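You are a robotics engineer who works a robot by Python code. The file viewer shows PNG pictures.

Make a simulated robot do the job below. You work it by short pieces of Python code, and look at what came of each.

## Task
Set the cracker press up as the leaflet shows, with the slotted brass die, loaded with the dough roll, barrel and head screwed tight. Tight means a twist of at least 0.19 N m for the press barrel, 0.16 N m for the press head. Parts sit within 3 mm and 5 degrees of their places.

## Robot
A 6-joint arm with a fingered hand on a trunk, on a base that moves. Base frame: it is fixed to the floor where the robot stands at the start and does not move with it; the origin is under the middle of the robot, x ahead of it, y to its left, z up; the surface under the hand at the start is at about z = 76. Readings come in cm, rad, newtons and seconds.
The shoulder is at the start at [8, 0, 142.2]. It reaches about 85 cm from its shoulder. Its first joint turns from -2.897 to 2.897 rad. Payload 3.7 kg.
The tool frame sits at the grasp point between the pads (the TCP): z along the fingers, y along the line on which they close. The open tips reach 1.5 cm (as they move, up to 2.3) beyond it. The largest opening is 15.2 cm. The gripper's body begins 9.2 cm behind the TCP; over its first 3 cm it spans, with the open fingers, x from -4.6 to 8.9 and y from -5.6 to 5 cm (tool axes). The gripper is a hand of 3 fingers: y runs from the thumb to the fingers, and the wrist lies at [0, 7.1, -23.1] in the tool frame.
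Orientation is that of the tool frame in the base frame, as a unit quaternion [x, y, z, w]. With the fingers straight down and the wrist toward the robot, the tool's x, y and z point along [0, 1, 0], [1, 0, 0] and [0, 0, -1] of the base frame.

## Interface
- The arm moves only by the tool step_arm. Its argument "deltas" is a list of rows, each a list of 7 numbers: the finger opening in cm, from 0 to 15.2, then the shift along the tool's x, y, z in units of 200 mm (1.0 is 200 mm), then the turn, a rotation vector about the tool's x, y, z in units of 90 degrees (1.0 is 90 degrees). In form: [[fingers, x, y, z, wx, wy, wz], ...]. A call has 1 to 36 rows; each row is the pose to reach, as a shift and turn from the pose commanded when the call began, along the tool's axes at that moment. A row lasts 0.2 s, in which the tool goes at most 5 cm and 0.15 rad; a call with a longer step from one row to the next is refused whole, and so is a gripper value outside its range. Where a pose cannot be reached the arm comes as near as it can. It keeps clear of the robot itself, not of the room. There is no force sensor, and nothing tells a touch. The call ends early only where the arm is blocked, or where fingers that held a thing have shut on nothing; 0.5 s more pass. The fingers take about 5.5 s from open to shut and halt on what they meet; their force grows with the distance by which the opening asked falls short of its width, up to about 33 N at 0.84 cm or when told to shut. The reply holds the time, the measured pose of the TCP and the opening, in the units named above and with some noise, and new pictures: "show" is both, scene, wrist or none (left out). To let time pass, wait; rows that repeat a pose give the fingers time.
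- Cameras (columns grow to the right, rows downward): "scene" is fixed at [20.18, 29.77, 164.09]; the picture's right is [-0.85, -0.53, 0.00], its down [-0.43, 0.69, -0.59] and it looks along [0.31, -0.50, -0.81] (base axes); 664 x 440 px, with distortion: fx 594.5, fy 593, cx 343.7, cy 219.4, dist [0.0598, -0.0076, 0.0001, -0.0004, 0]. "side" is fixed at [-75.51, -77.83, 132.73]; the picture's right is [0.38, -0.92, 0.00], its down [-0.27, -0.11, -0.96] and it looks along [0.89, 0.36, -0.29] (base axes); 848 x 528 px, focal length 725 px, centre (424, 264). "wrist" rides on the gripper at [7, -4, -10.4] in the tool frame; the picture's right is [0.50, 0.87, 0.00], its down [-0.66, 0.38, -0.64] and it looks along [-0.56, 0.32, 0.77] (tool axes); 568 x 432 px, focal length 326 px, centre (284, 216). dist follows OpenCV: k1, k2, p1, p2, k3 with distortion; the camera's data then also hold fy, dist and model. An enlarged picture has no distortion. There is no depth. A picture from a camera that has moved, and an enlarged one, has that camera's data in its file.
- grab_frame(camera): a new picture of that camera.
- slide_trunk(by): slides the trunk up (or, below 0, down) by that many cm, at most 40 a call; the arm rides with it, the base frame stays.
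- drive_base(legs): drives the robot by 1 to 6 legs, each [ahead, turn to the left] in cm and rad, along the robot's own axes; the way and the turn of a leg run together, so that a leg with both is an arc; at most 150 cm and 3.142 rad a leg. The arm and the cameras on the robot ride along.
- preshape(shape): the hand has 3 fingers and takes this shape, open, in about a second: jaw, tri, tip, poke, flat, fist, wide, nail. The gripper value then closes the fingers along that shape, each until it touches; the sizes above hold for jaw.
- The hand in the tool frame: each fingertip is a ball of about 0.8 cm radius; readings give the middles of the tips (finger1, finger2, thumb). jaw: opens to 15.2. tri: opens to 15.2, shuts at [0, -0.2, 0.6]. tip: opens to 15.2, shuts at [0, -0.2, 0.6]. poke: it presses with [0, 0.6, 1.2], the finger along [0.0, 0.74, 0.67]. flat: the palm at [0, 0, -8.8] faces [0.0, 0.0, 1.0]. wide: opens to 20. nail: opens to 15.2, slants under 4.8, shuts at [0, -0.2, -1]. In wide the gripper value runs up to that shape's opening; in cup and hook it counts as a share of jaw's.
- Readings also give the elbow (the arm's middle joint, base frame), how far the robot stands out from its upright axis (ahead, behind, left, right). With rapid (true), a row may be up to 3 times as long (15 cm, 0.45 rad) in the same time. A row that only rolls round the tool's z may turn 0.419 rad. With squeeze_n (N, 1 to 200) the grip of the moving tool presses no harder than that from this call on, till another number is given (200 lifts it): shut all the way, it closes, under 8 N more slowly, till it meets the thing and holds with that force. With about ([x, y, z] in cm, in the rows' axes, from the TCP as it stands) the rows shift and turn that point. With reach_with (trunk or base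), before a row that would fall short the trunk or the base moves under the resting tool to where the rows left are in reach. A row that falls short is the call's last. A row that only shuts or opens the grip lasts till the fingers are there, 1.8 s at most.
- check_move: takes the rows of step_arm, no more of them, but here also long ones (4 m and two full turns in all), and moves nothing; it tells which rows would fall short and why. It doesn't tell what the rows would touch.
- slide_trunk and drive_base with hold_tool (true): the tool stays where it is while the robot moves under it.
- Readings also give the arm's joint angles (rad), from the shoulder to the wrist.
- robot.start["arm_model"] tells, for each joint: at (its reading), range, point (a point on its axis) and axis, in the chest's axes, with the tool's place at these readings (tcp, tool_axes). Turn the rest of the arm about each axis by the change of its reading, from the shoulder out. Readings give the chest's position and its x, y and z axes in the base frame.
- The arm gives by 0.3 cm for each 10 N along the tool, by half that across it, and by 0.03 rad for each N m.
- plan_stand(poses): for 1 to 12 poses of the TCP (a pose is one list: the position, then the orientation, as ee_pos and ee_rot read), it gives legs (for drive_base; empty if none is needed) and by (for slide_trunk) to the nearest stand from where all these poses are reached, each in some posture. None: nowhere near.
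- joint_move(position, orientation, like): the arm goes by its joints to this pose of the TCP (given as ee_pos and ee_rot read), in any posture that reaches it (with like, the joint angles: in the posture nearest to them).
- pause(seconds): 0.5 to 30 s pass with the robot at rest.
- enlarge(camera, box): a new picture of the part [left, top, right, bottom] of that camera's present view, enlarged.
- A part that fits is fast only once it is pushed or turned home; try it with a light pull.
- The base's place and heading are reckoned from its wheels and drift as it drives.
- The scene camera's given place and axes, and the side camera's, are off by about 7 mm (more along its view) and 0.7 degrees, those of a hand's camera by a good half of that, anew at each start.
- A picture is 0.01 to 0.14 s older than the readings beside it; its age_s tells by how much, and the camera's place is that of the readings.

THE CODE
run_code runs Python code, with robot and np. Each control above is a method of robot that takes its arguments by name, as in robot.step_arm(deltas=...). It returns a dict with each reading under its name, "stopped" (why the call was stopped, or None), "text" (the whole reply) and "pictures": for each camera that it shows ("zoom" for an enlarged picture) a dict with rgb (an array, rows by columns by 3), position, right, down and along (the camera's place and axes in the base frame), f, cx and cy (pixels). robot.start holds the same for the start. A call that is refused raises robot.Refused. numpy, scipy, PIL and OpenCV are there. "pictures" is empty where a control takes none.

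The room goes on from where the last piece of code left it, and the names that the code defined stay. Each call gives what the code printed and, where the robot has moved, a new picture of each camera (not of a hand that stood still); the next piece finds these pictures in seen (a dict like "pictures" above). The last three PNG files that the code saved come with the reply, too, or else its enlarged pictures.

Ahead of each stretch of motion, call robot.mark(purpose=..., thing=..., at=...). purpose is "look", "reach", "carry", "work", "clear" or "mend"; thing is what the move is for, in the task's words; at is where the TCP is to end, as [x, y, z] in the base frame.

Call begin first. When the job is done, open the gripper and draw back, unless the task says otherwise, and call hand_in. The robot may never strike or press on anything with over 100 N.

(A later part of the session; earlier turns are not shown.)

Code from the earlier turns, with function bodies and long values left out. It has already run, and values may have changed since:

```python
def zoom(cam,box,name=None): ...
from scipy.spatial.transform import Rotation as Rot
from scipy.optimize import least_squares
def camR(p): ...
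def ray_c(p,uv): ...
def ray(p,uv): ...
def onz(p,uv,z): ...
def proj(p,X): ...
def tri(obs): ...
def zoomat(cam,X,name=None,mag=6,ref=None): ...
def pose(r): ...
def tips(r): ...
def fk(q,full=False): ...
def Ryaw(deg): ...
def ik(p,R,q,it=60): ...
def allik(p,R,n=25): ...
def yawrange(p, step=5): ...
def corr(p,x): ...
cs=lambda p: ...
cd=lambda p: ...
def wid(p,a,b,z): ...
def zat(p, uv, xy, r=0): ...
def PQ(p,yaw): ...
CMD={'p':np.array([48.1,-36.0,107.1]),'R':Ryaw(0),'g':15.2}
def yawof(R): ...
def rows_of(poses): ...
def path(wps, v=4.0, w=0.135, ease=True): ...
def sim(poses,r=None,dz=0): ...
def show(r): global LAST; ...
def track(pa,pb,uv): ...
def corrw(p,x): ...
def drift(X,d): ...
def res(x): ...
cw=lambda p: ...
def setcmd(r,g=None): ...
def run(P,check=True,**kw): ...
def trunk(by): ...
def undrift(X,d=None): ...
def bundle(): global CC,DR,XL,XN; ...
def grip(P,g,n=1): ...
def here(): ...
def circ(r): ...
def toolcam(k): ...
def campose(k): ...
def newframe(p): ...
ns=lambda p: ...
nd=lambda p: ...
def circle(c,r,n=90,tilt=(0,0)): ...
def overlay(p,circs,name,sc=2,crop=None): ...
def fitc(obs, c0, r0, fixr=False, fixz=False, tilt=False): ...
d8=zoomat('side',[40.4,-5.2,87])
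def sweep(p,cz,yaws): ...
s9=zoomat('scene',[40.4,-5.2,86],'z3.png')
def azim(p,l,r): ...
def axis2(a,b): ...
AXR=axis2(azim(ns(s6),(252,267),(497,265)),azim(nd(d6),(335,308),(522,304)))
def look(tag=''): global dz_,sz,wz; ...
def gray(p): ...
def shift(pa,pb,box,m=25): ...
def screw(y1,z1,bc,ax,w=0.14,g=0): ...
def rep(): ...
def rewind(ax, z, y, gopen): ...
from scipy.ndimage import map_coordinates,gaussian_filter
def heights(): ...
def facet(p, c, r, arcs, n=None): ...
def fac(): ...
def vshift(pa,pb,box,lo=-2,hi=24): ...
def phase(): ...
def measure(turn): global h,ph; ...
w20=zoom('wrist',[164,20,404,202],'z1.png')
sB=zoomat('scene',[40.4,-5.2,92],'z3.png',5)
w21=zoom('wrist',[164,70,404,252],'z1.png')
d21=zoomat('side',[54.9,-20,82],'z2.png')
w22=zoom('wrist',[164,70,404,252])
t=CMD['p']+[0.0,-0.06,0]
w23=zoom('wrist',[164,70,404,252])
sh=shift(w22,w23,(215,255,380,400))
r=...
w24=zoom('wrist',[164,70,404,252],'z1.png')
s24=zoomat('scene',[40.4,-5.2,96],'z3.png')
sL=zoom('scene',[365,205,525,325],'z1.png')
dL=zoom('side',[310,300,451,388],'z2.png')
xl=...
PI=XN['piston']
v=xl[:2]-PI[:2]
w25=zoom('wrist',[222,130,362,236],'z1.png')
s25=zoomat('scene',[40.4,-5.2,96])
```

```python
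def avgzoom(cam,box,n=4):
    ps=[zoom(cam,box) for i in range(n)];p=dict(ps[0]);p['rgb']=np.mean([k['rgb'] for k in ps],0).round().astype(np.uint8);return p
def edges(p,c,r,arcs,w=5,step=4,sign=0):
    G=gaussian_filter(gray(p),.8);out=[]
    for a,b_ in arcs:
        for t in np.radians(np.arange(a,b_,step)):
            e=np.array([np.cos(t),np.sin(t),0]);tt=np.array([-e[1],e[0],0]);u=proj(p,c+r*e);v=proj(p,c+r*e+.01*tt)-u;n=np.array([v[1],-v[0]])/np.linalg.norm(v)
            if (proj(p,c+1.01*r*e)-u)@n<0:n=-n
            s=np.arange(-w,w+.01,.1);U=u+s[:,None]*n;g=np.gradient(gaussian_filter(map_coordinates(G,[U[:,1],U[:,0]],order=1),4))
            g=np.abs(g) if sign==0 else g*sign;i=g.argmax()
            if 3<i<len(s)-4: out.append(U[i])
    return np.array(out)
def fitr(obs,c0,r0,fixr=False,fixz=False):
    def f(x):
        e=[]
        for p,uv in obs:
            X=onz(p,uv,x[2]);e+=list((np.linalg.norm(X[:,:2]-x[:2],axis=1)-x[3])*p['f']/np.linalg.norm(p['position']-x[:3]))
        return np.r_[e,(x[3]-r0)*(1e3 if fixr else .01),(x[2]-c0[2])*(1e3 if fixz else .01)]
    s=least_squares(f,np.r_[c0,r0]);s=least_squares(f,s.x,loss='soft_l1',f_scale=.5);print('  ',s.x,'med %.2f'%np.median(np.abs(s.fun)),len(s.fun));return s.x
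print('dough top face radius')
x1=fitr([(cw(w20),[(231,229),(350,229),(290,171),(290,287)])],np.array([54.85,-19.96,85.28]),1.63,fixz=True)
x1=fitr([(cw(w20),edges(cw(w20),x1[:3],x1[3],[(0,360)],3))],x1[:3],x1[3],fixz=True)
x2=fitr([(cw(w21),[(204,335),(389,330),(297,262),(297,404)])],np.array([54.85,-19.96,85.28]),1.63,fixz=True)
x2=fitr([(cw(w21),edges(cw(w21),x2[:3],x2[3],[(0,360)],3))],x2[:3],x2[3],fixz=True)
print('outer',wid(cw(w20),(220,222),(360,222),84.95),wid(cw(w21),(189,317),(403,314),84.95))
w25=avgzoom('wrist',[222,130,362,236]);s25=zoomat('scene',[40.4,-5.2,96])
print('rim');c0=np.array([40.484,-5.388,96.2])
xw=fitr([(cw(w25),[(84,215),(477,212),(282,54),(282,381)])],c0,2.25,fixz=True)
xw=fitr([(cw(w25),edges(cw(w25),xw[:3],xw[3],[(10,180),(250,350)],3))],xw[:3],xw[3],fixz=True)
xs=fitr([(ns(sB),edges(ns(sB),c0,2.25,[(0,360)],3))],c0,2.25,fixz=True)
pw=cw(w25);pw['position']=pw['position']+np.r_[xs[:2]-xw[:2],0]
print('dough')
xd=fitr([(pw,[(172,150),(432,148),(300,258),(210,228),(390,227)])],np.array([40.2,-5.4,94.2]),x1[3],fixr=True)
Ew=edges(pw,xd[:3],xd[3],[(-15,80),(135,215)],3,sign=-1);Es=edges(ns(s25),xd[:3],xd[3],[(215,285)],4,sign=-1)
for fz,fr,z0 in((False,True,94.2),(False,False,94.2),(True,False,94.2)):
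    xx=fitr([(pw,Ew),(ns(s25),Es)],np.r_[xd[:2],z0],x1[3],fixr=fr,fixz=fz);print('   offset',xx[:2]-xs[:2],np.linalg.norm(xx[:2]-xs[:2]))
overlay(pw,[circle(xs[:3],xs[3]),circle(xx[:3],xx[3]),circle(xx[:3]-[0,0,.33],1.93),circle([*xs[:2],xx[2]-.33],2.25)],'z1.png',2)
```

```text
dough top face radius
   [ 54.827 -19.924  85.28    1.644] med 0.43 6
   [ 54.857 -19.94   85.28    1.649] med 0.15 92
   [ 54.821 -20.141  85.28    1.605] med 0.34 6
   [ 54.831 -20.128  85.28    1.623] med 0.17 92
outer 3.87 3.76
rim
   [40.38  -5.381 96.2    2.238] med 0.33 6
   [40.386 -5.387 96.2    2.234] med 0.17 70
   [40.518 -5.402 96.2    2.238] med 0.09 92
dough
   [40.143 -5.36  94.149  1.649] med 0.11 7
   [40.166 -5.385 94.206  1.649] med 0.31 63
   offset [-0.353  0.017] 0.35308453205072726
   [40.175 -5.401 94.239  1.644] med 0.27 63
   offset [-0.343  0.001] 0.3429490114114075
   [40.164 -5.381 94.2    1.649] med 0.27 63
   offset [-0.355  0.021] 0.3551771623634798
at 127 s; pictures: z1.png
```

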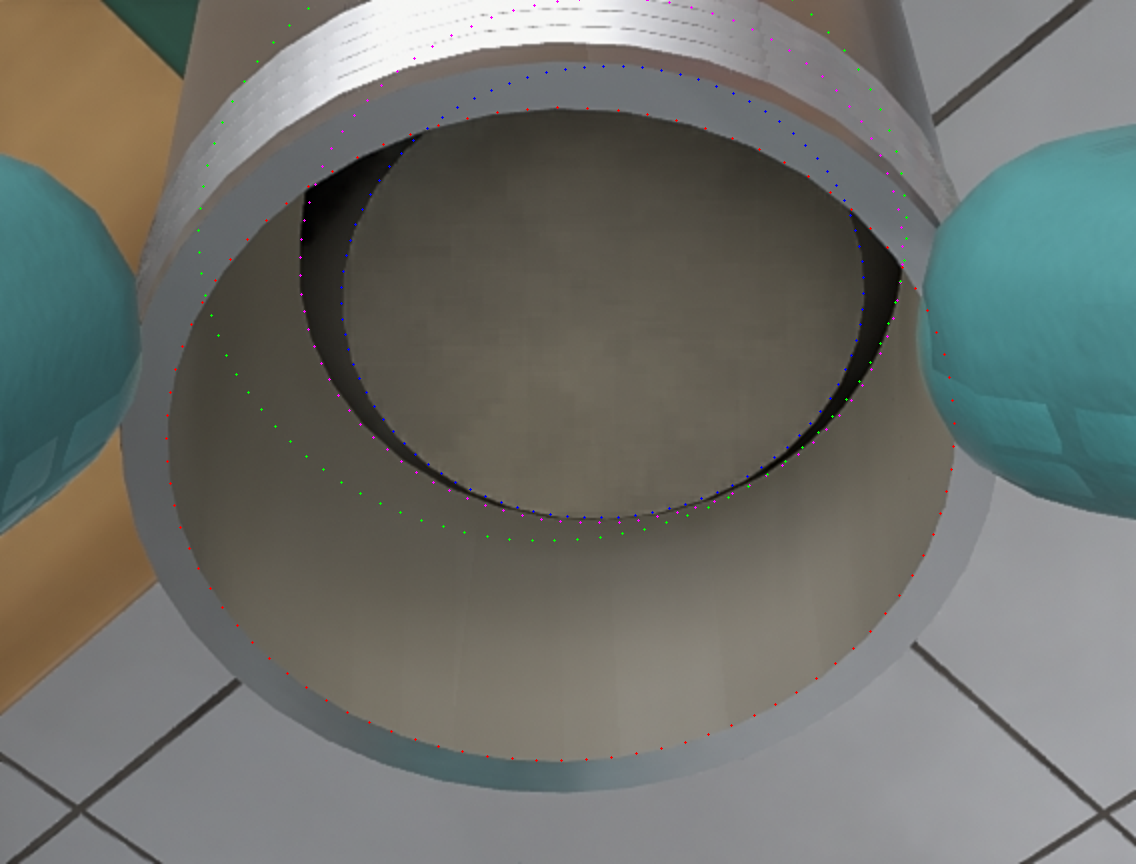

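```python
AXC=np.array([40.38,-5.33,0]);AXS=xs[:2].copy()
f2=np.array([-7.33,4.21,0])
F=AXC+[-0.33,0.95,0]
t=F-Ryaw(180)@f2;print(t)
robot.mark(purpose='mend',thing='dough roll',at=[float(t[0]),float(t[1]),95.5])
p=CMD['p']
P=path([(p[0]+.6,p[1]-1,98.8,176,7),(t[0],t[1],98.4,180,15.2)],v=0.8)
r=run(P);R26=r
print(tips(r))
w26=zoom('wrist',[204,230,364,352],'z1.png')
d26=zoomat('side',[40.4,-5.3,95],'z2.png')
s26=zoomat('scene',[40.4,-5.2,96],'z3.png')
```

```text
[ 44.26 -11.71   0.  ]
t 129.4 stopped None p [ 44.41 -11.4   98.46] yaw 180.00 z [-0.003  0.    -1.   ] g 13.07
 tips [[6.9, 4.02, 0.61], [-6.88, 3.99, 0.68], [0.07, -7.84, 0.6]] q [-2.009, 0.419, 0.0, 1.827, -0.33, -1.616, -2.735] chest [2.27, -23.59, 137.59] [1.9, -23.4, -1.479]
 rows 12 err [0.15 0.31 0.06] [0.    0.003 0.   ]
[[ 40.388 -18.3    97.861]
 [ 40.418  -4.52   97.791]
 [ 52.248 -11.47   97.838]]
at 130 s; pictures: scene, wrist, side, z1.png, z2.png, z3.png
```

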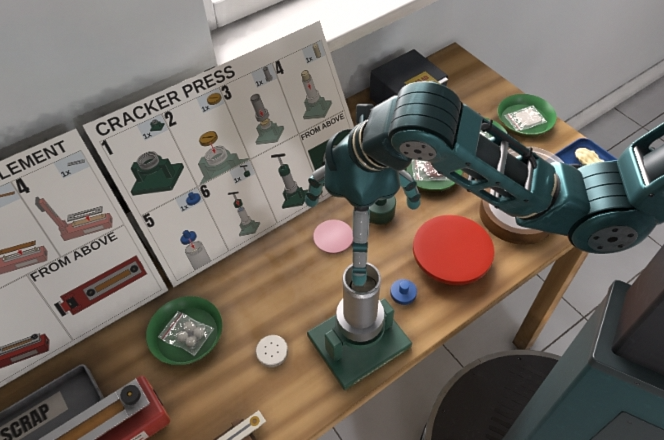

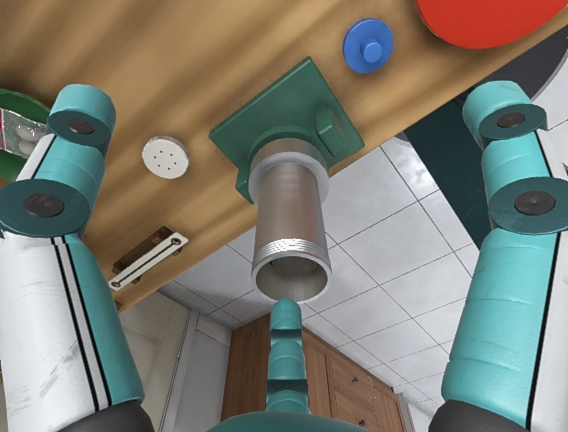

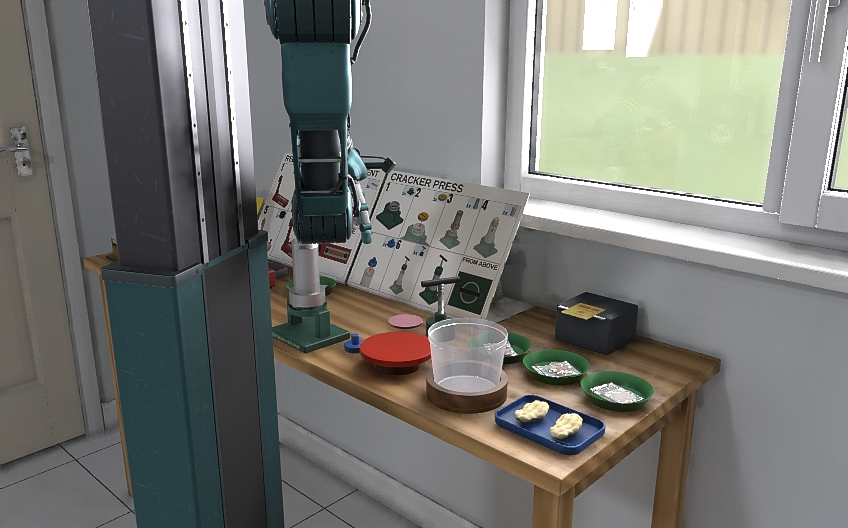

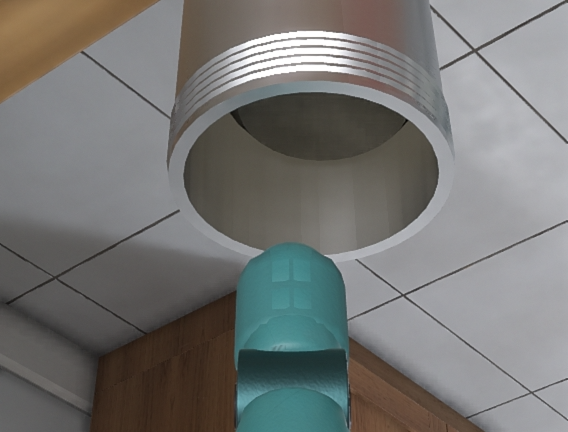

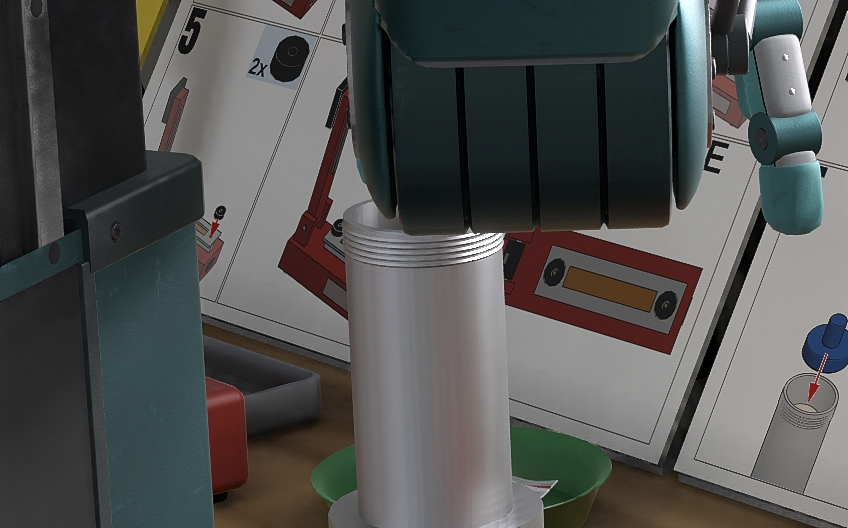

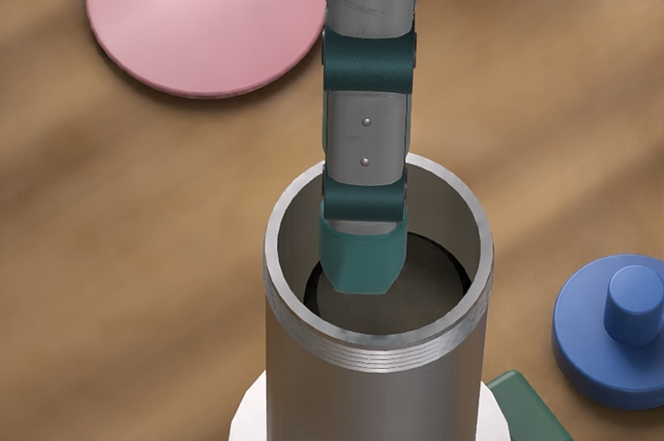

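```python
def rim_in_tool(wp,pts=None,x0=None):
    k=toolcam(wp)
    if pts is not None: x0=fitr([(k,pts)],np.array([-6.5,3.8,2.2]),2.238,fixr=True)
    return fitr([(k,edges(k,x0[:3],x0[3],[(190,470)],3))],x0[:3],2.238,fixr=True)
xt=rim_in_tool(w26,[(183,177),(439,170),(310,92),(380,240),(240,238),(220,123),(400,117)])
print('finger rel axis',Ryaw(180)@(np.array([-7.33,4.21,0.64])-xt[:3]),campose(w26)[0])
def dough_off(sp,guess,arcs):
    k=ns(sp);c=np.r_[AXS+guess,94.22]
    for w in(7,3):
        E=edges(k,c,1.645,arcs,w,3,sign=-1);c=fitr([(k,E)],c,1.645,fixr=True,fixz=True)[:3]
    print('dough offset',c[:2]-AXS,np.linalg.norm(c[:2]-AXS))
    overlay(k,[circle(c,1.645),circle([*AXS,96.2],2.238),circle([*AXS,94.22],1.645,30)],'z3.png',3,[230,120,530,400]);return c[:2]-AXS
off=dough_off(s26,np.array([-0.34,0]),[(215,280),(-5,25)])
print(proj(ns(s26),np.r_[AXS,96.2]+Ryaw(180)@(np.array([-7.33,4.21,0.64])-xt[:3])))
```

```text
[-6.523  4.163  2.418  2.238] med 0.50 9
   [-6.415  4.068  2.305  2.238] med 0.60 72
finger rel axis [-0.142  0.915  1.665] [ 44.473 -11.673  98.336]
   [40.202 -5.458 94.22   1.645] med 0.11 34
   [40.211 -5.462 94.22   1.645] med 0.16 33
dough offset [-0.308 -0.06 ] 0.31349352389703006
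[363.515 239.675]
at 130 s; pictures: z3.png
```

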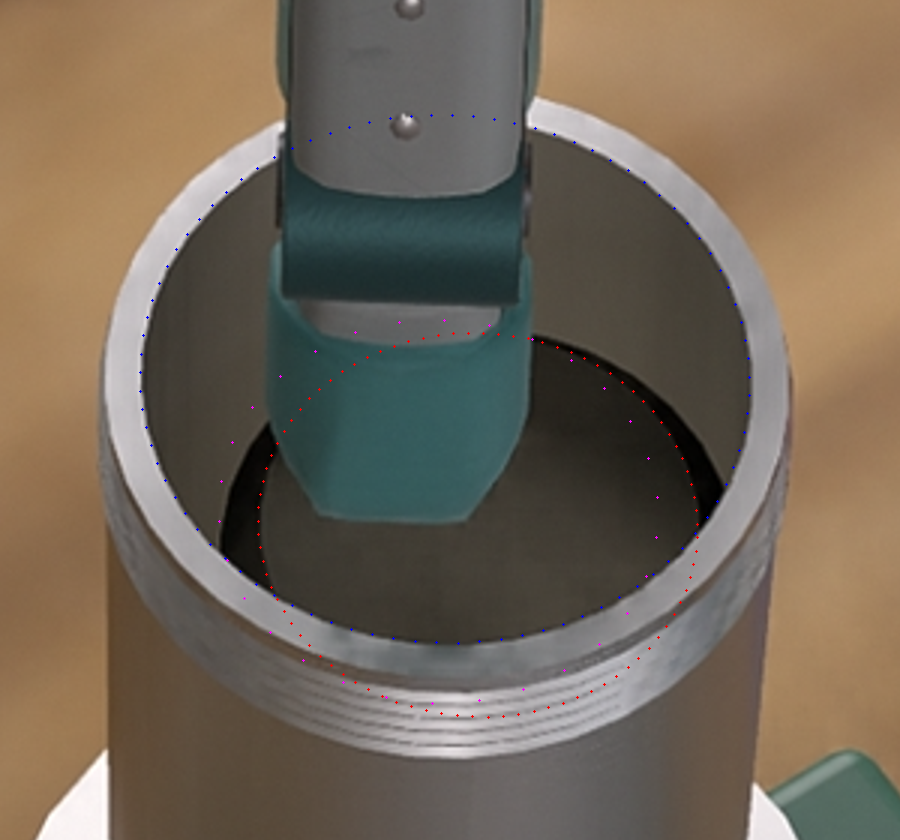

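```python
axc=CMD['p']+CMD['R']@f2-np.array([-0.14,0.92,0]);print(axc)
t=CMD['p']+[-0.2,-0.05,-3.0]
r=run(path([(t[0],t[1],t[2]+1,180,15.2),(*t,180,15.2)],v=0.8));R27=r
w27=zoom('wrist',[204,230,364,352],'z1.png')
s27=zoomat('scene',[40.4,-5.2,96])
print(campose(w27)[0])
off=dough_off(s27,off,[(215,280),(-5,25)])
```

```text
[40.19 -5.3  98.4 ]
t 131.2 stopped None p [ 44.16 -11.51  95.43] yaw 180.00 z [ 0.     0.003 -1.   ] g 15.15
 tips [[7.25, 4.25, 0.61], [-7.24, 4.19, 0.59], [0.05, -8.4, 0.6]] q [-2.007, 0.375, 0.0, 1.777, -0.326, -1.527, -2.704] chest [2.25, -23.61, 137.59] [1.9, -23.4, -1.479]
 rows 6 err [0.1  0.25 0.03] [ 0.003 -0.     0.   ]
[ 44.162 -11.664  95.304]
   [40.15  -5.399 94.22   1.645] med 0.80 34
   [40.179 -5.405 94.22   1.645] med 0.27 34
dough offset [-0.339 -0.004] 0.339047232155916
at 131 s; pictures: scene, wrist, side, z1.png, z3.png
```

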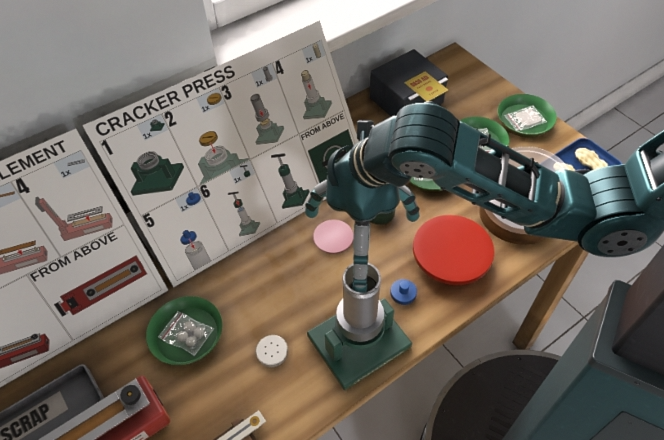

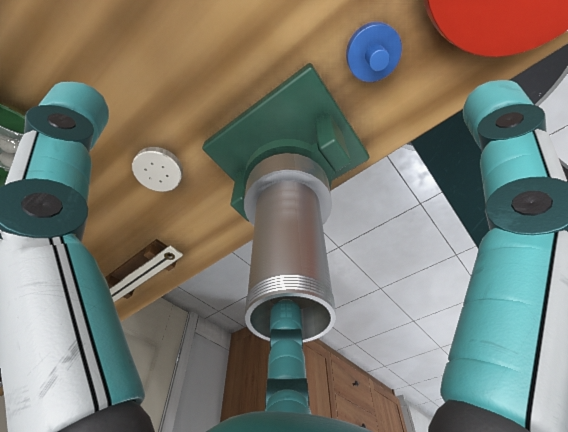

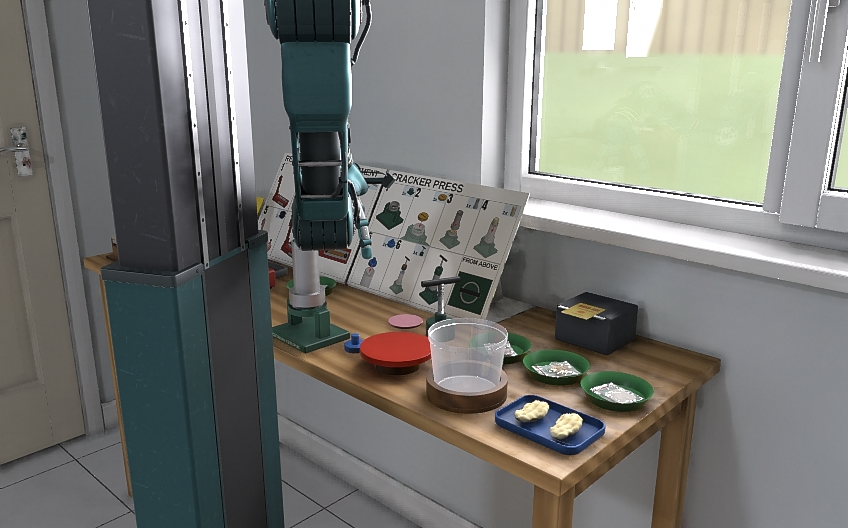

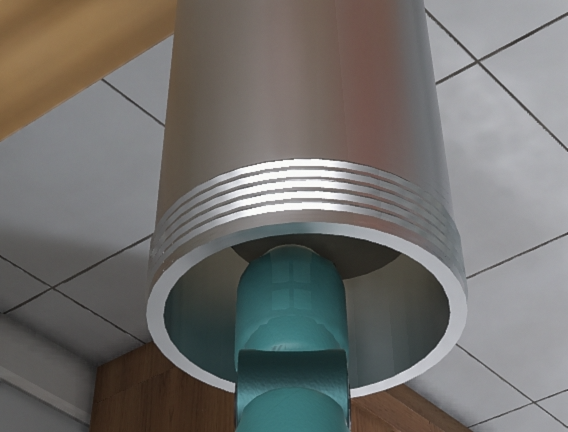

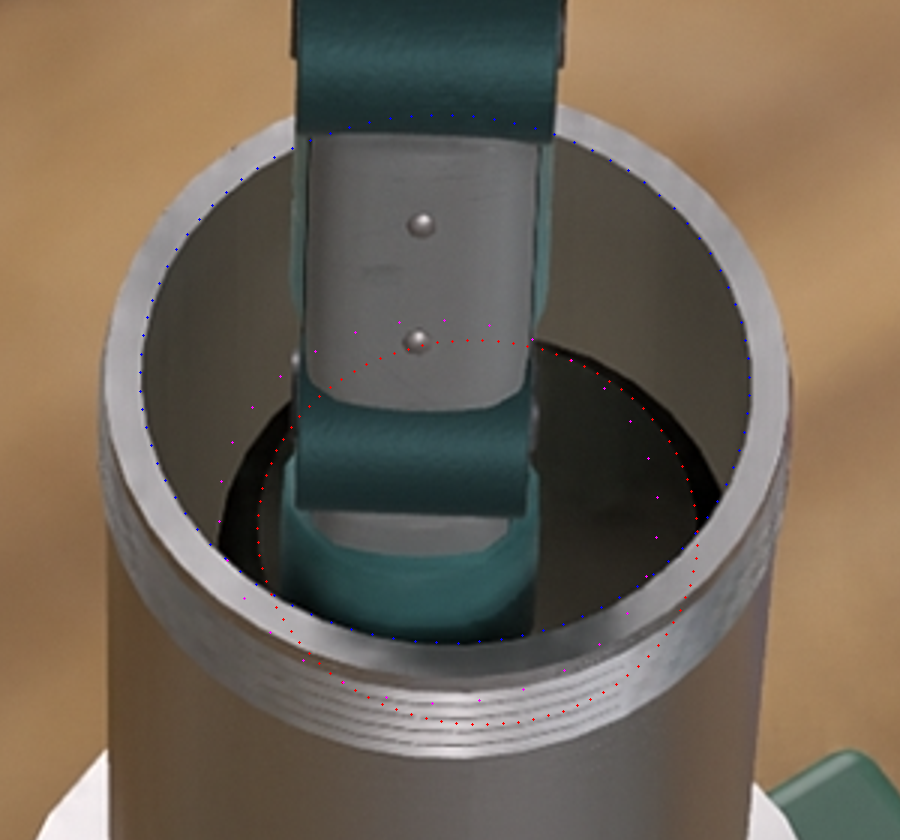

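```python
Pv=axc+[-0.2,-1.66,0];p0=CMD['p'].copy();Pv[2]=p0[2]
P=[]
for a,ln,dz in[(-0.7,-.08,-.05),(-2.5,-.14,-.08),(-4.5,-.14,-.08),(-6.5,-.14,-.08),(-8.5,-.14,-.08),(-10,-.12,-.08),(-10.5,-.03,-.05)]:
    P.append((Pv+Rot.from_euler('z',a,degrees=True).apply(p0-Pv)+[0,ln,dz],Ryaw(180+a),15.2))
r=run(P)
s28=zoomat('scene',[40.4,-5.2,96]);overlay(ns(s28),[circle([*AXS,94.22],1.645,30)],'z1.png',3,[230,120,530,400])
t=CMD['p']+[0,0,1.0]
r=run(path([(*t,169.5,15.2)],v=0.4))
s29=zoomat('scene',[40.4,-5.2,96]);overlay(ns(s29),[circle([*AXS,94.22],1.645,30)],'z2.png',3,[230,120,530,400])
w29=zoom('wrist',[204,230,364,352],'z3.png')
```

```text
t 133.1 stopped None p [ 43.16 -12.27  95.4 ] yaw 169.45 z [-0.002  0.009 -1.   ] g 15.14
 tips [[7.25, 4.25, 0.61], [-7.24, 4.19, 0.59], [0.01, -8.51, 0.56]] q [-2.028, 0.36, 0.0, 1.799, -0.436, -1.597, -2.546] chest [2.21, -23.59, 137.59] [1.9, -23.4, -1.479]
 rows 7 err [0.043 0.181 0.05 ] [ 0.009  0.002 -0.001]
t 134.4 stopped None p [ 43.14 -12.27  96.16] yaw 169.61 z [-0.002 -0.004 -1.   ] g 15.13
 tips [[7.25, 4.25, 0.61], [-7.24, 4.16, 0.64], [0.01, -8.51, 0.56]] q [-2.032, 0.374, 0.0, 1.813, -0.449, -1.625, -2.562] chest [2.26, -23.59, 137.59] [1.9, -23.4, -1.479]
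 rows 5 err [ 0.023  0.181 -0.19 ] [-0.004  0.002  0.002]
at 134 s; pictures: scene, wrist, side, z1.png, z2.png, z3.png
```

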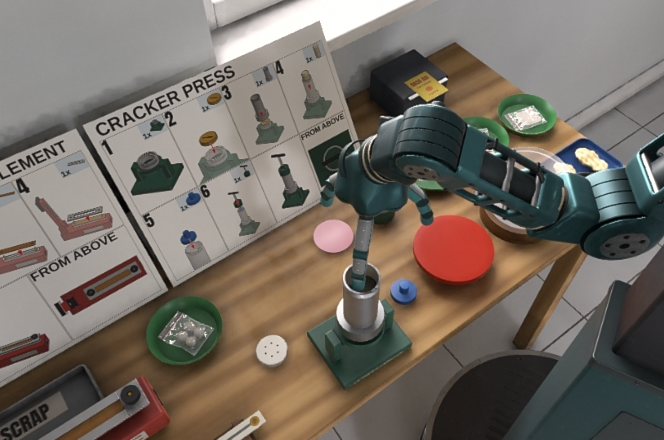

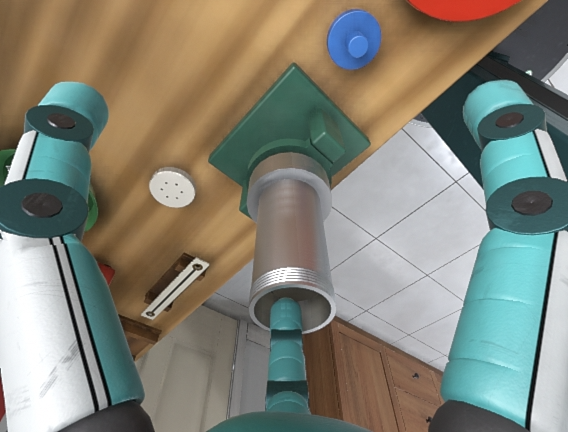

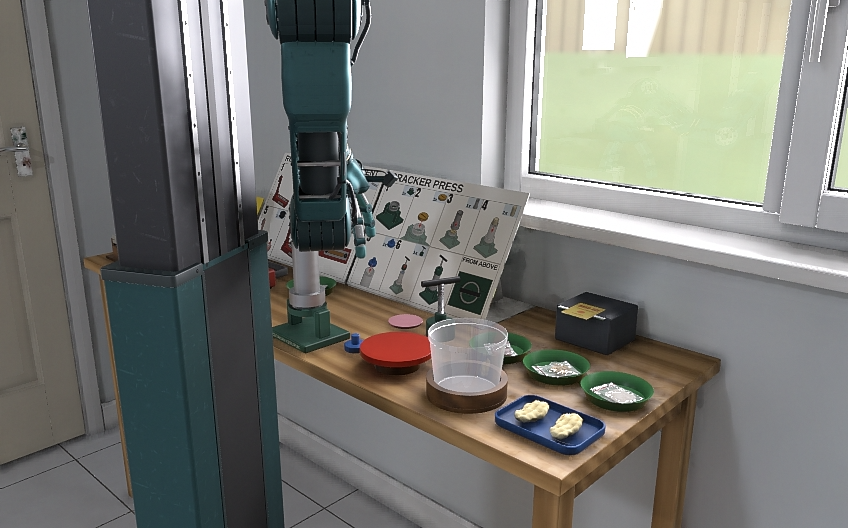

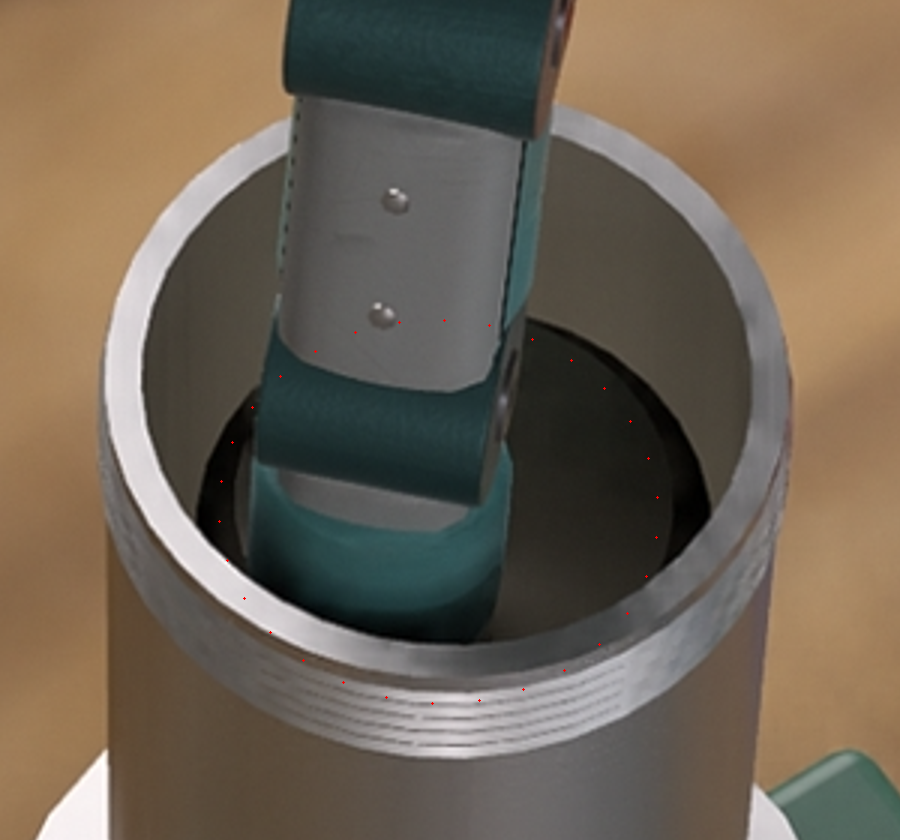

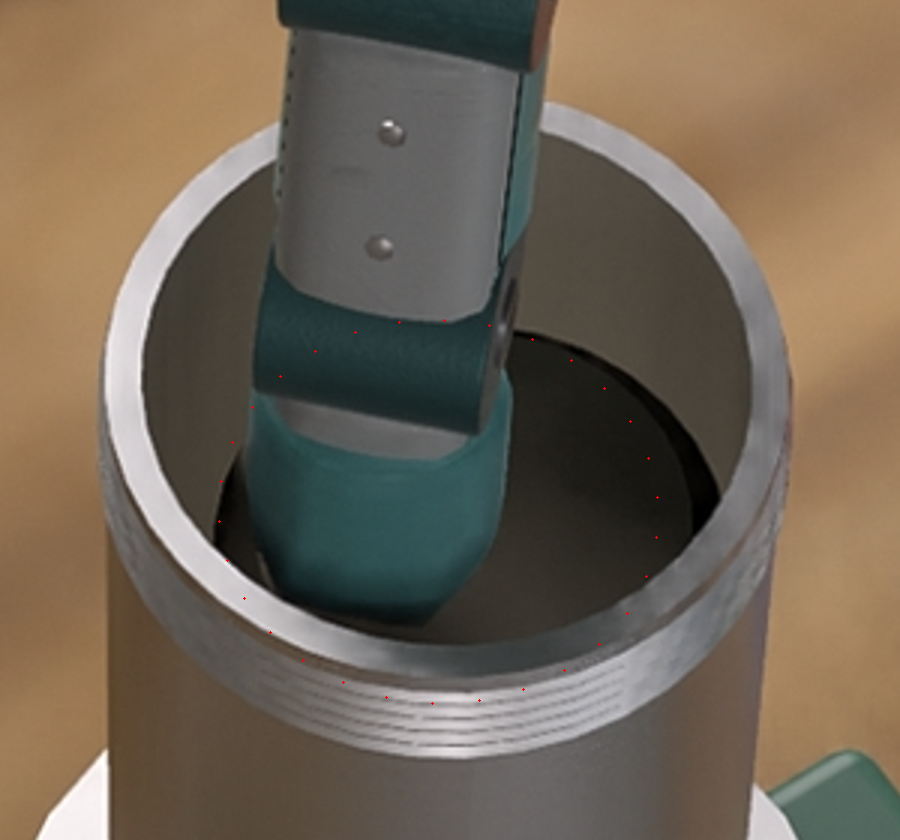

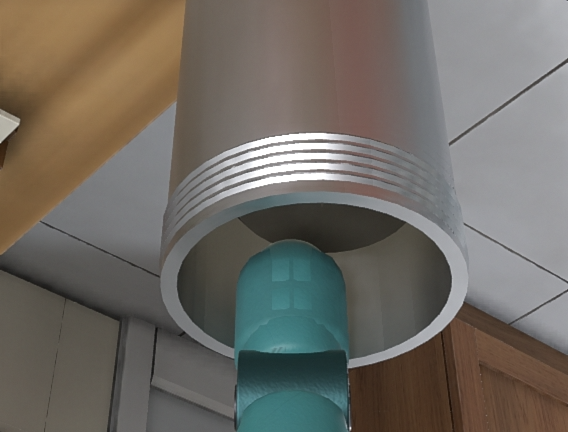

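```python
def dough2(sp,guess,arcs,arcs2):
    k=ns(sp);c=np.r_[AXS+guess,94.22]
    for w in(4,3):
        E=edges(k,c,1.645,arcs,w,3,sign=-1);E2=edges(k,c-[0,0,.33],1.94,arcs2,w,3,sign=1)
        X=onz(k,E,94.22)[:,:2];X2=onz(k,E2,93.89)[:,:2]
        s=least_squares(lambda x:np.r_[np.linalg.norm(X-x[:2],axis=1)-1.645,np.linalg.norm(X2-x[:2],axis=1)-x[2]],np.r_[c[:2],1.94],loss='soft_l1',f_scale=.01);c[:2]=s.x[:2]
    print('offset',c[:2]-AXS,'%.3f'%np.linalg.norm(c[:2]-AXS),'outer r %.3f'%s.x[2],len(E),len(E2));return c[:2]-AXS
o26=dough2(s26,np.array([-.31,-.05]),[(215,280)],[(225,280),(5,28)])
o27=dough2(s27,np.array([-.33,0]),[(215,280)],[(225,280),(5,28)])
o28=dough2(s28,np.array([-.07,-.1]),[(215,275)],[(225,275),(0,22)])
o29=dough2(s29,np.array([-.27,-.05]),[(215,280)],[(225,280),(8,28)])
xt=rim_in_tool(w29,[(176,289),(452,280),(314,203),(400,345),(220,340),(215,232),(410,227)])
print('finger rel axis',Ryaw(169.5)@(np.array([-7.26,4.18,0.64])-xt[:3]))
k=toolcam(w29)
for wp,x_,pts,y_ in((w29,xt,[(239,218),(270,241),(335,252),(380,242),(406,225)],169.5),(w26,np.array([-6.415,4.068,2.305]),[(247,131),(280,152),(325,160),(370,151),(404,127)],180)):
    k=toolcam(wp);c=fitr([(k,pts)],x_[:3]+[0,0,1.98],1.645,fixr=True,fixz=True)
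    print(Ryaw(y_)@(c[:3]-x_[:3]))
```

```text
offset [-0.311 -0.055] 0.316 outer r 1.914 22 27
offset [-0.317 -0.009] 0.317 outer r 1.916 22 27
offset [-0.058 -0.13 ] 0.142 outer r 1.917 20 25
offset [-0.255 -0.048] 0.260 outer r 1.918 22 26
   [-6.527  4.125  0.096  2.238] med 0.45 9
   [-6.445  4.046  0.046  2.238] med 0.18 72
finger rel axis [ 0.016  0.826 -0.594]
   [-6.439  4.39   2.026  1.645] med 0.29 7
[-0.339  0.057 -1.98 ]
   [-6.467  4.448  4.285  1.645] med 0.04 7
[-0.38   0.052 -1.98 ]
at 134 s; pictures: none, as the robot has not moved
```

```python
f2=np.array([-7.26,4.18,0])
axc=CMD['p']+CMD['R']@f2-np.array([0.016,0.826,0]);axc[2]=0;print(axc)
def fp(x,y,z,yaw): return (axc+[x,y,z]-Ryaw(yaw)@f2,Ryaw(yaw),15.2)
P=[fp(-.15,.9,96.1,171,),fp(-.3,1.0,95.8,172),fp(-.3,1.0,95.5,172),fp(-.3,.97,95.32,172),
   fp(-.25,.85,95.3,171),fp(-.12,.76,95.3,168),fp(.02,.74,95.3,165),fp(.16,.73,95.3,162),fp(.3,.72,95.3,159),fp(.43,.71,95.3,156),fp(.53,.71,95.3,153.5),fp(.56,.73,95.32,152.5),
   fp(.54,.77,95.45,152.5),fp(.48,.8,95.6,152.5),fp(.42,.8,95.8,152.5),fp(.35,.75,96.4,152.5),fp(.25,.7,97.2,153),fp(.2,.7,97.7,153)]
robot.mark(purpose='mend',thing='dough roll',at=P[11][0].tolist())
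r=run(P)
s30=zoomat('scene',[40.4,-5.2,96]);overlay(ns(s30),[circle([*AXS,94.22],1.645,30)],'z2.png',3,[230,120,530,400])
w30=zoom('wrist',[204,230,364,352],'z3.png')
```

```text
[40.314 -5.377  0.   ]
t 138.3 stopped None p [ 40.99 -12.88  97.64] yaw 152.93 z [ 0.006  0.001 -1.   ] g 15.13
 tips [[7.25, 4.25, 0.61], [-7.24, 4.16, 0.64], [0.01, -8.51, 0.56]] q [-2.082, 0.379, 0.0, 1.869, -0.623, -1.813, -2.353] chest [2.28, -23.58, 137.59] [1.9, -23.4, -1.479]
 rows 18 err [ 0.047  0.164 -0.06 ] [ 0.001 -0.006 -0.001]
at 138 s; pictures: scene, wrist, side, z2.png, z3.png
```

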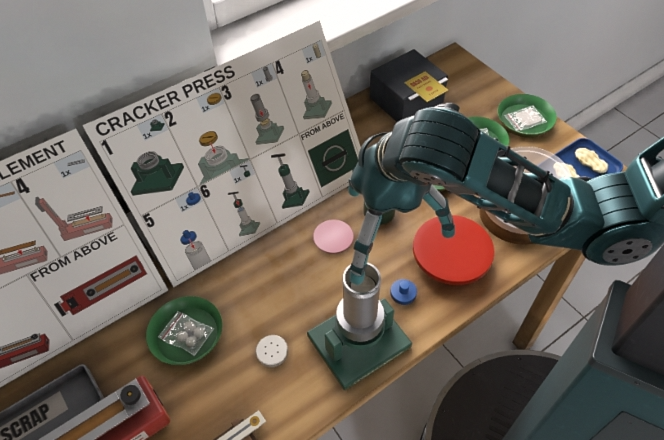

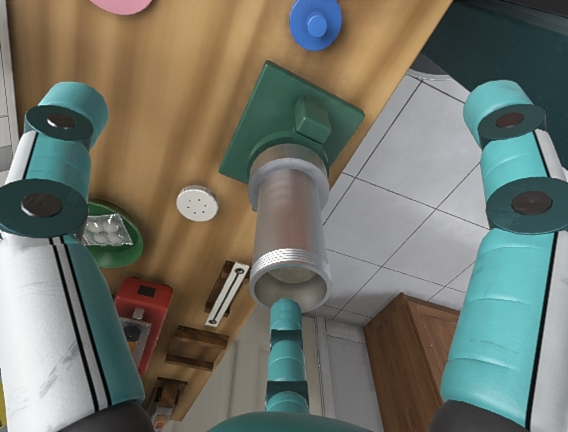

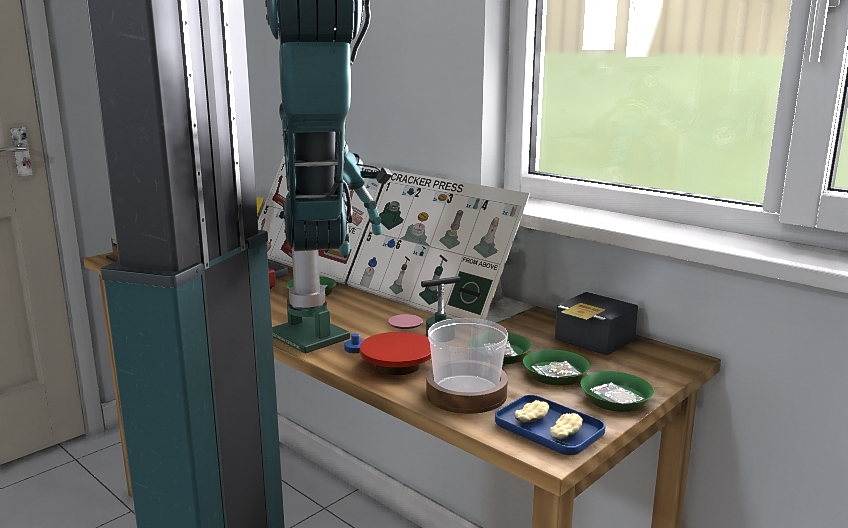

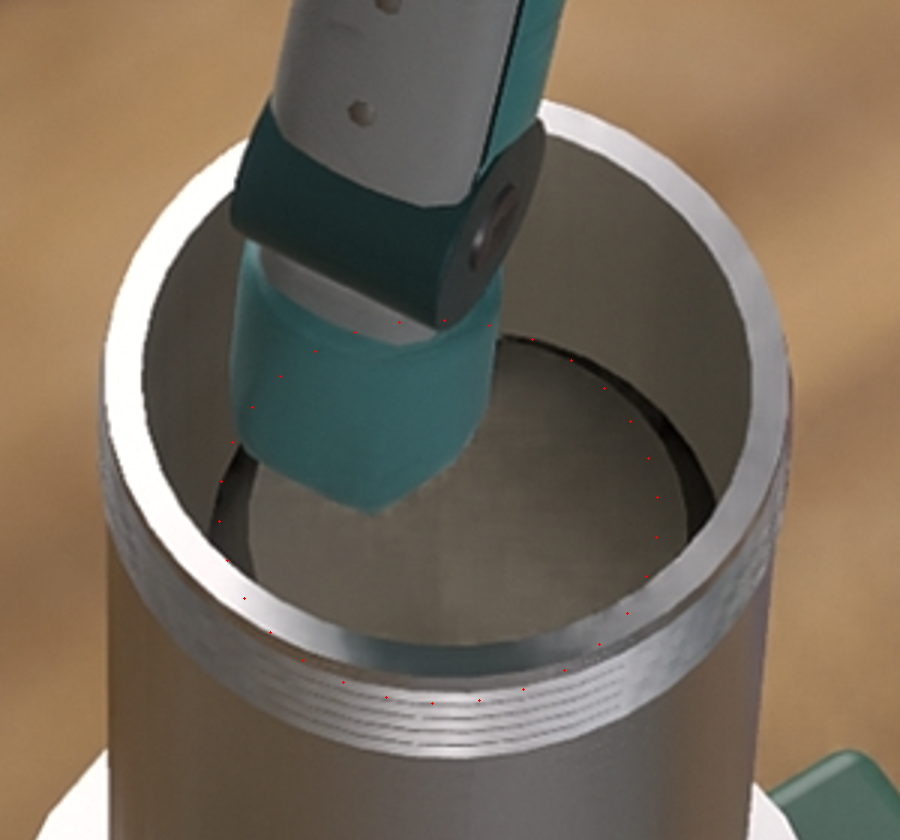

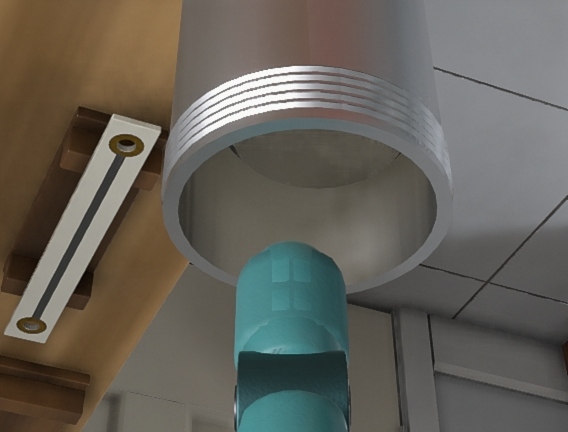

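```python
o30=dough2(s30,np.array([-.24,0]),[(215,285),(5,45)],[(225,285),(5,28)])
xt=rim_in_tool(w30,[(178,213),(438,205),(309,129),(385,272),(225,266),(215,157),(400,152)])
k=toolcam(w30);c=fitr([(k,[(240,158),(270,178),(318,188),(365,179),(398,157)])],xt[:3]+[0,0,1.98],1.645,fixr=True,fixz=True)
print(Ryaw(153)@(c[:3]-xt[:3]))
# dough height from its length and the die's top
print('dough length',zat(nd(d21),(424,160),[54.86,-19.96],0)-zat(nd(d21),(425,408),[54.86,-19.96],1.645))
print('die top',tri([(ns(s9),(319,286.5)),(nd(d8),(400,275.7))]),tri([(ns(s9),(425.5,221.5)),(nd(d8),(455,297.7))]))
print('ring',fitr([(ns(s9),edges(ns(s9),np.r_[AXR,85.1],3.0,[(200,400)],4))],np.r_[AXR,85.1],3.0,fixz=True),AXS,AXR)
```

```text
offset [-0.247  0.01 ] 0.247 outer r 1.919 38 28
   [-6.657  4.142  1.711  2.238] med 0.16 9
   [-6.565  4.044  1.609  2.238] med 0.37 72
   [-6.534  4.344  3.589  1.645] med 0.20 7
[-0.281  0.109 -1.98 ]
dough length 8.530000000000001
die top (array([41.152, -3.894, 85.697]), [0.03, 0.03]) (array([39.872, -6.76 , 85.733]), [0.04, 0.04])
   [40.506 -5.424 85.1    2.992] med 0.10 52
ring [40.506 -5.424 85.1    2.992] [40.518 -5.402] [40.472 -5.337]
at 138 s; pictures: none, as the robot has not moved
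```

```python
P=[fp(.1,.78,97.4,157),fp(-.05,.88,96.9,164),fp(-.2,.97,96.3,171),fp(-.27,1.02,95.9,176),fp(-.28,1.03,95.62,178),fp(-.28,1.02,95.5,178),
   fp(-.27,.88,95.5,178),fp(-.26,.73,95.5,177),fp(-.24,.62,95.52,175)]
robot.mark(purpose='mend',thing='dough roll',at=fp(.3,.55,95.52,143)[0].tolist())
r=run(P)
s31=zoomat('scene',[40.4,-5.2,96]);overlay(ns(s31),[circle([*AXS,94.22],1.645,30)],'z1.png',3,[230,120,530,400])
P=[fp(-.24+.54*u,.62-.07*u,95.52,175-32*u) for u in(.06,.17,.3,.44,.58,.72,.85,.95,1)]
r=run(P)
s32=zoomat('scene',[40.4,-5.2,96]);overlay(ns(s32),[circle([*AXS,94.22],1.645,30)],'z2.png',3,[230,120,530,400])
```

```text
t 140.4 stopped None p [ 43.63 -12.14  95.54] yaw 175.22 z [-0.001  0.004 -1.   ] g 15.13
 tips [[7.25, 4.25, 0.61], [-7.33, 4.2, 0.6], [0.01, -8.51, 0.56]] q [-2.012, 0.365, 0.0, 1.796, -0.38, -1.564, -2.637] chest [2.25, -23.6, 137.59] [1.9, -23.4, -1.479]
 rows 9 err [0.025 0.214 0.02 ] [0.004 0.001 0.004]
t 142.5 stopped None p [ 39.56 -13.    95.44] yaw 143.13 z [ 0.004  0.004 -1.   ] g 15.16
 tips [[7.25, 4.25, 0.61], [-7.33, 4.2, 0.6], [0.01, -8.51, 0.56]] q [-2.112, 0.342, 0.0, 1.833, -0.695, -1.85, -2.175] chest [2.25, -23.59, 137.59] [1.9, -23.4, -1.479]
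 rows 9 err [-0.023  0.141 -0.08 ] [ 0.004 -0.004  0.002]
at 143 s; pictures: scene, wrist, side, z1.png, z2.png
```

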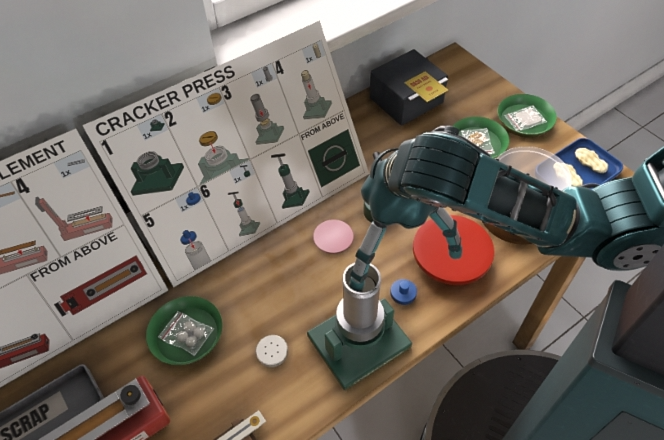

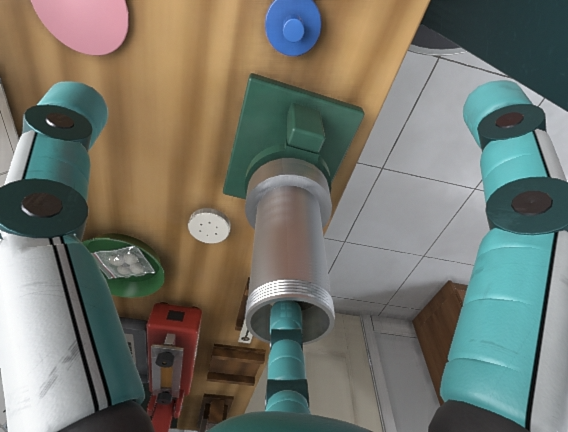

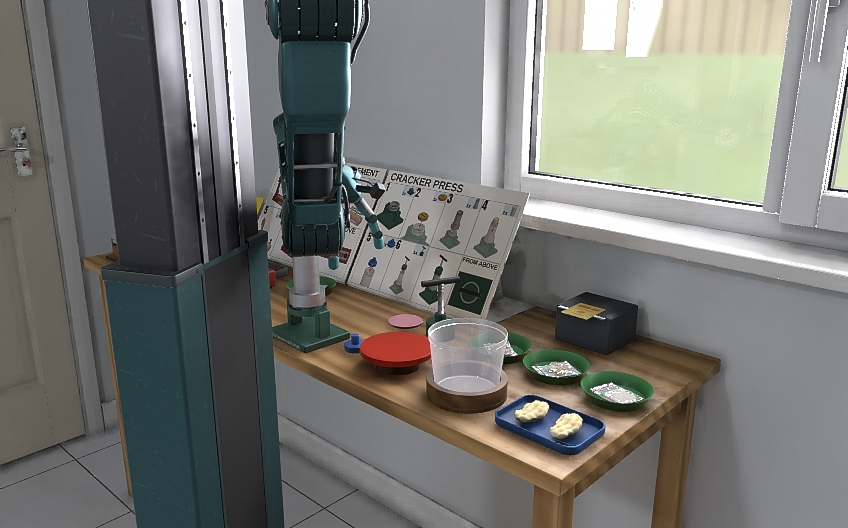

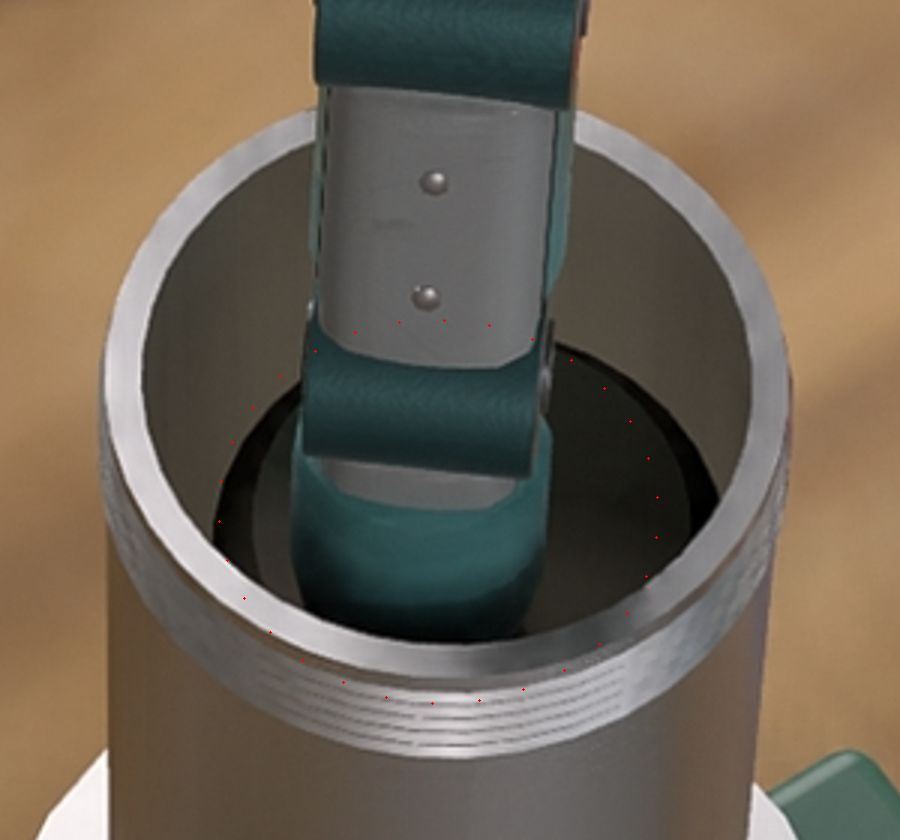

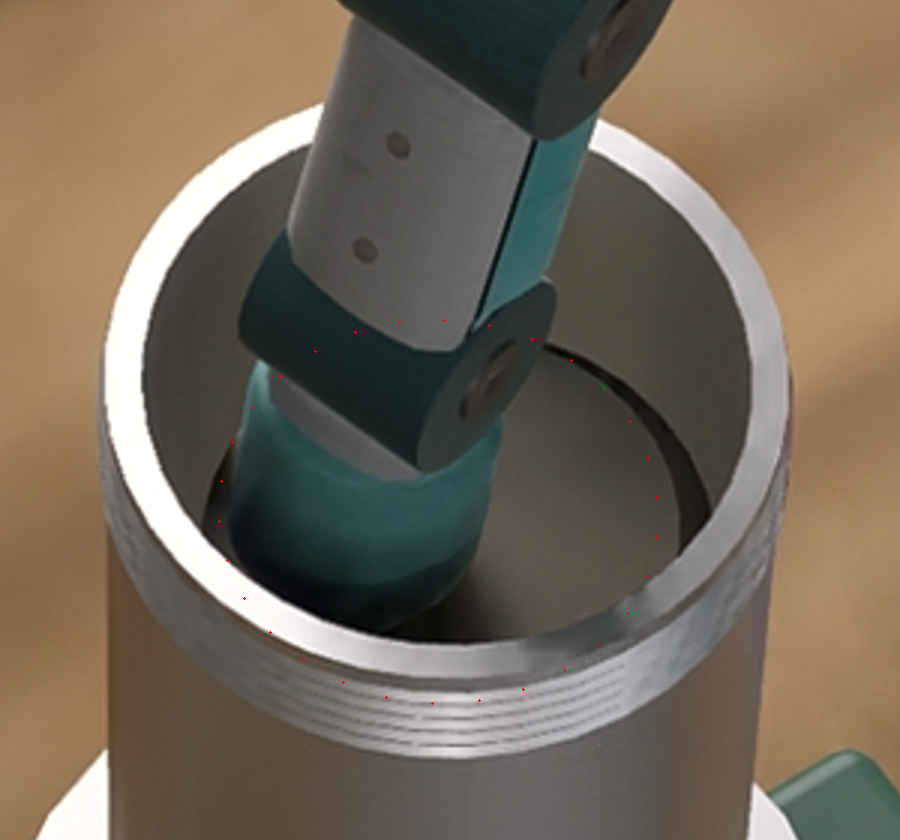

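```python
o31=dough2(s31,np.array([-.26,0]),[(215,275),(-20,30)],[(225,275),(-20,28)])
o32=dough2(s32,np.array([-.18,0.03]),[(215,275)],[(225,275),(8,24)])
r=run([fp(.3,.55,95.65,143),fp(.3,.55,95.85,143),fp(.25,.5,96.5,144),fp(.15,.4,97.4,146),fp(.1,.3,98.0,148)])
s33=zoomat('scene',[40.4,-5.2,96]);overlay(ns(s33),[circle([*AXS,94.22],1.645,30)],'z2.png',3,[230,120,530,400])
w33=zoom('wrist',[204,230,364,352],'z3.png')
o33=dough2(s33,o32,[(215,285),(5,45)],[(225,285),(5,24)])
```

```text
offset [-0.254 -0.03 ] 0.256 outer r 1.916 37 32
offset [-0.183  0.02 ] 0.184 outer r 1.921 20 23
t 143.9 stopped None p [ 40.36 -13.15  97.96] yaw 148.15 z [ 0.003  0.002 -1.   ] g 15.1
 tips [[7.25, 4.25, 0.61], [-7.33, 4.2, 0.6], [0.01, -8.51, 0.56]] q [-2.093, 0.374, 0.0, 1.887, -0.667, -1.866, -2.3] chest [2.29, -23.59, 137.59] [1.89, -23.4, -1.479]
 rows 5 err [ 0.248  0.299 -0.04 ] [ 0.002 -0.003  0.003]
offset [-0.181  0.018] 0.182 outer r 1.919 38 27
at 144 s; pictures: scene, wrist, side, z2.png, z3.png
```

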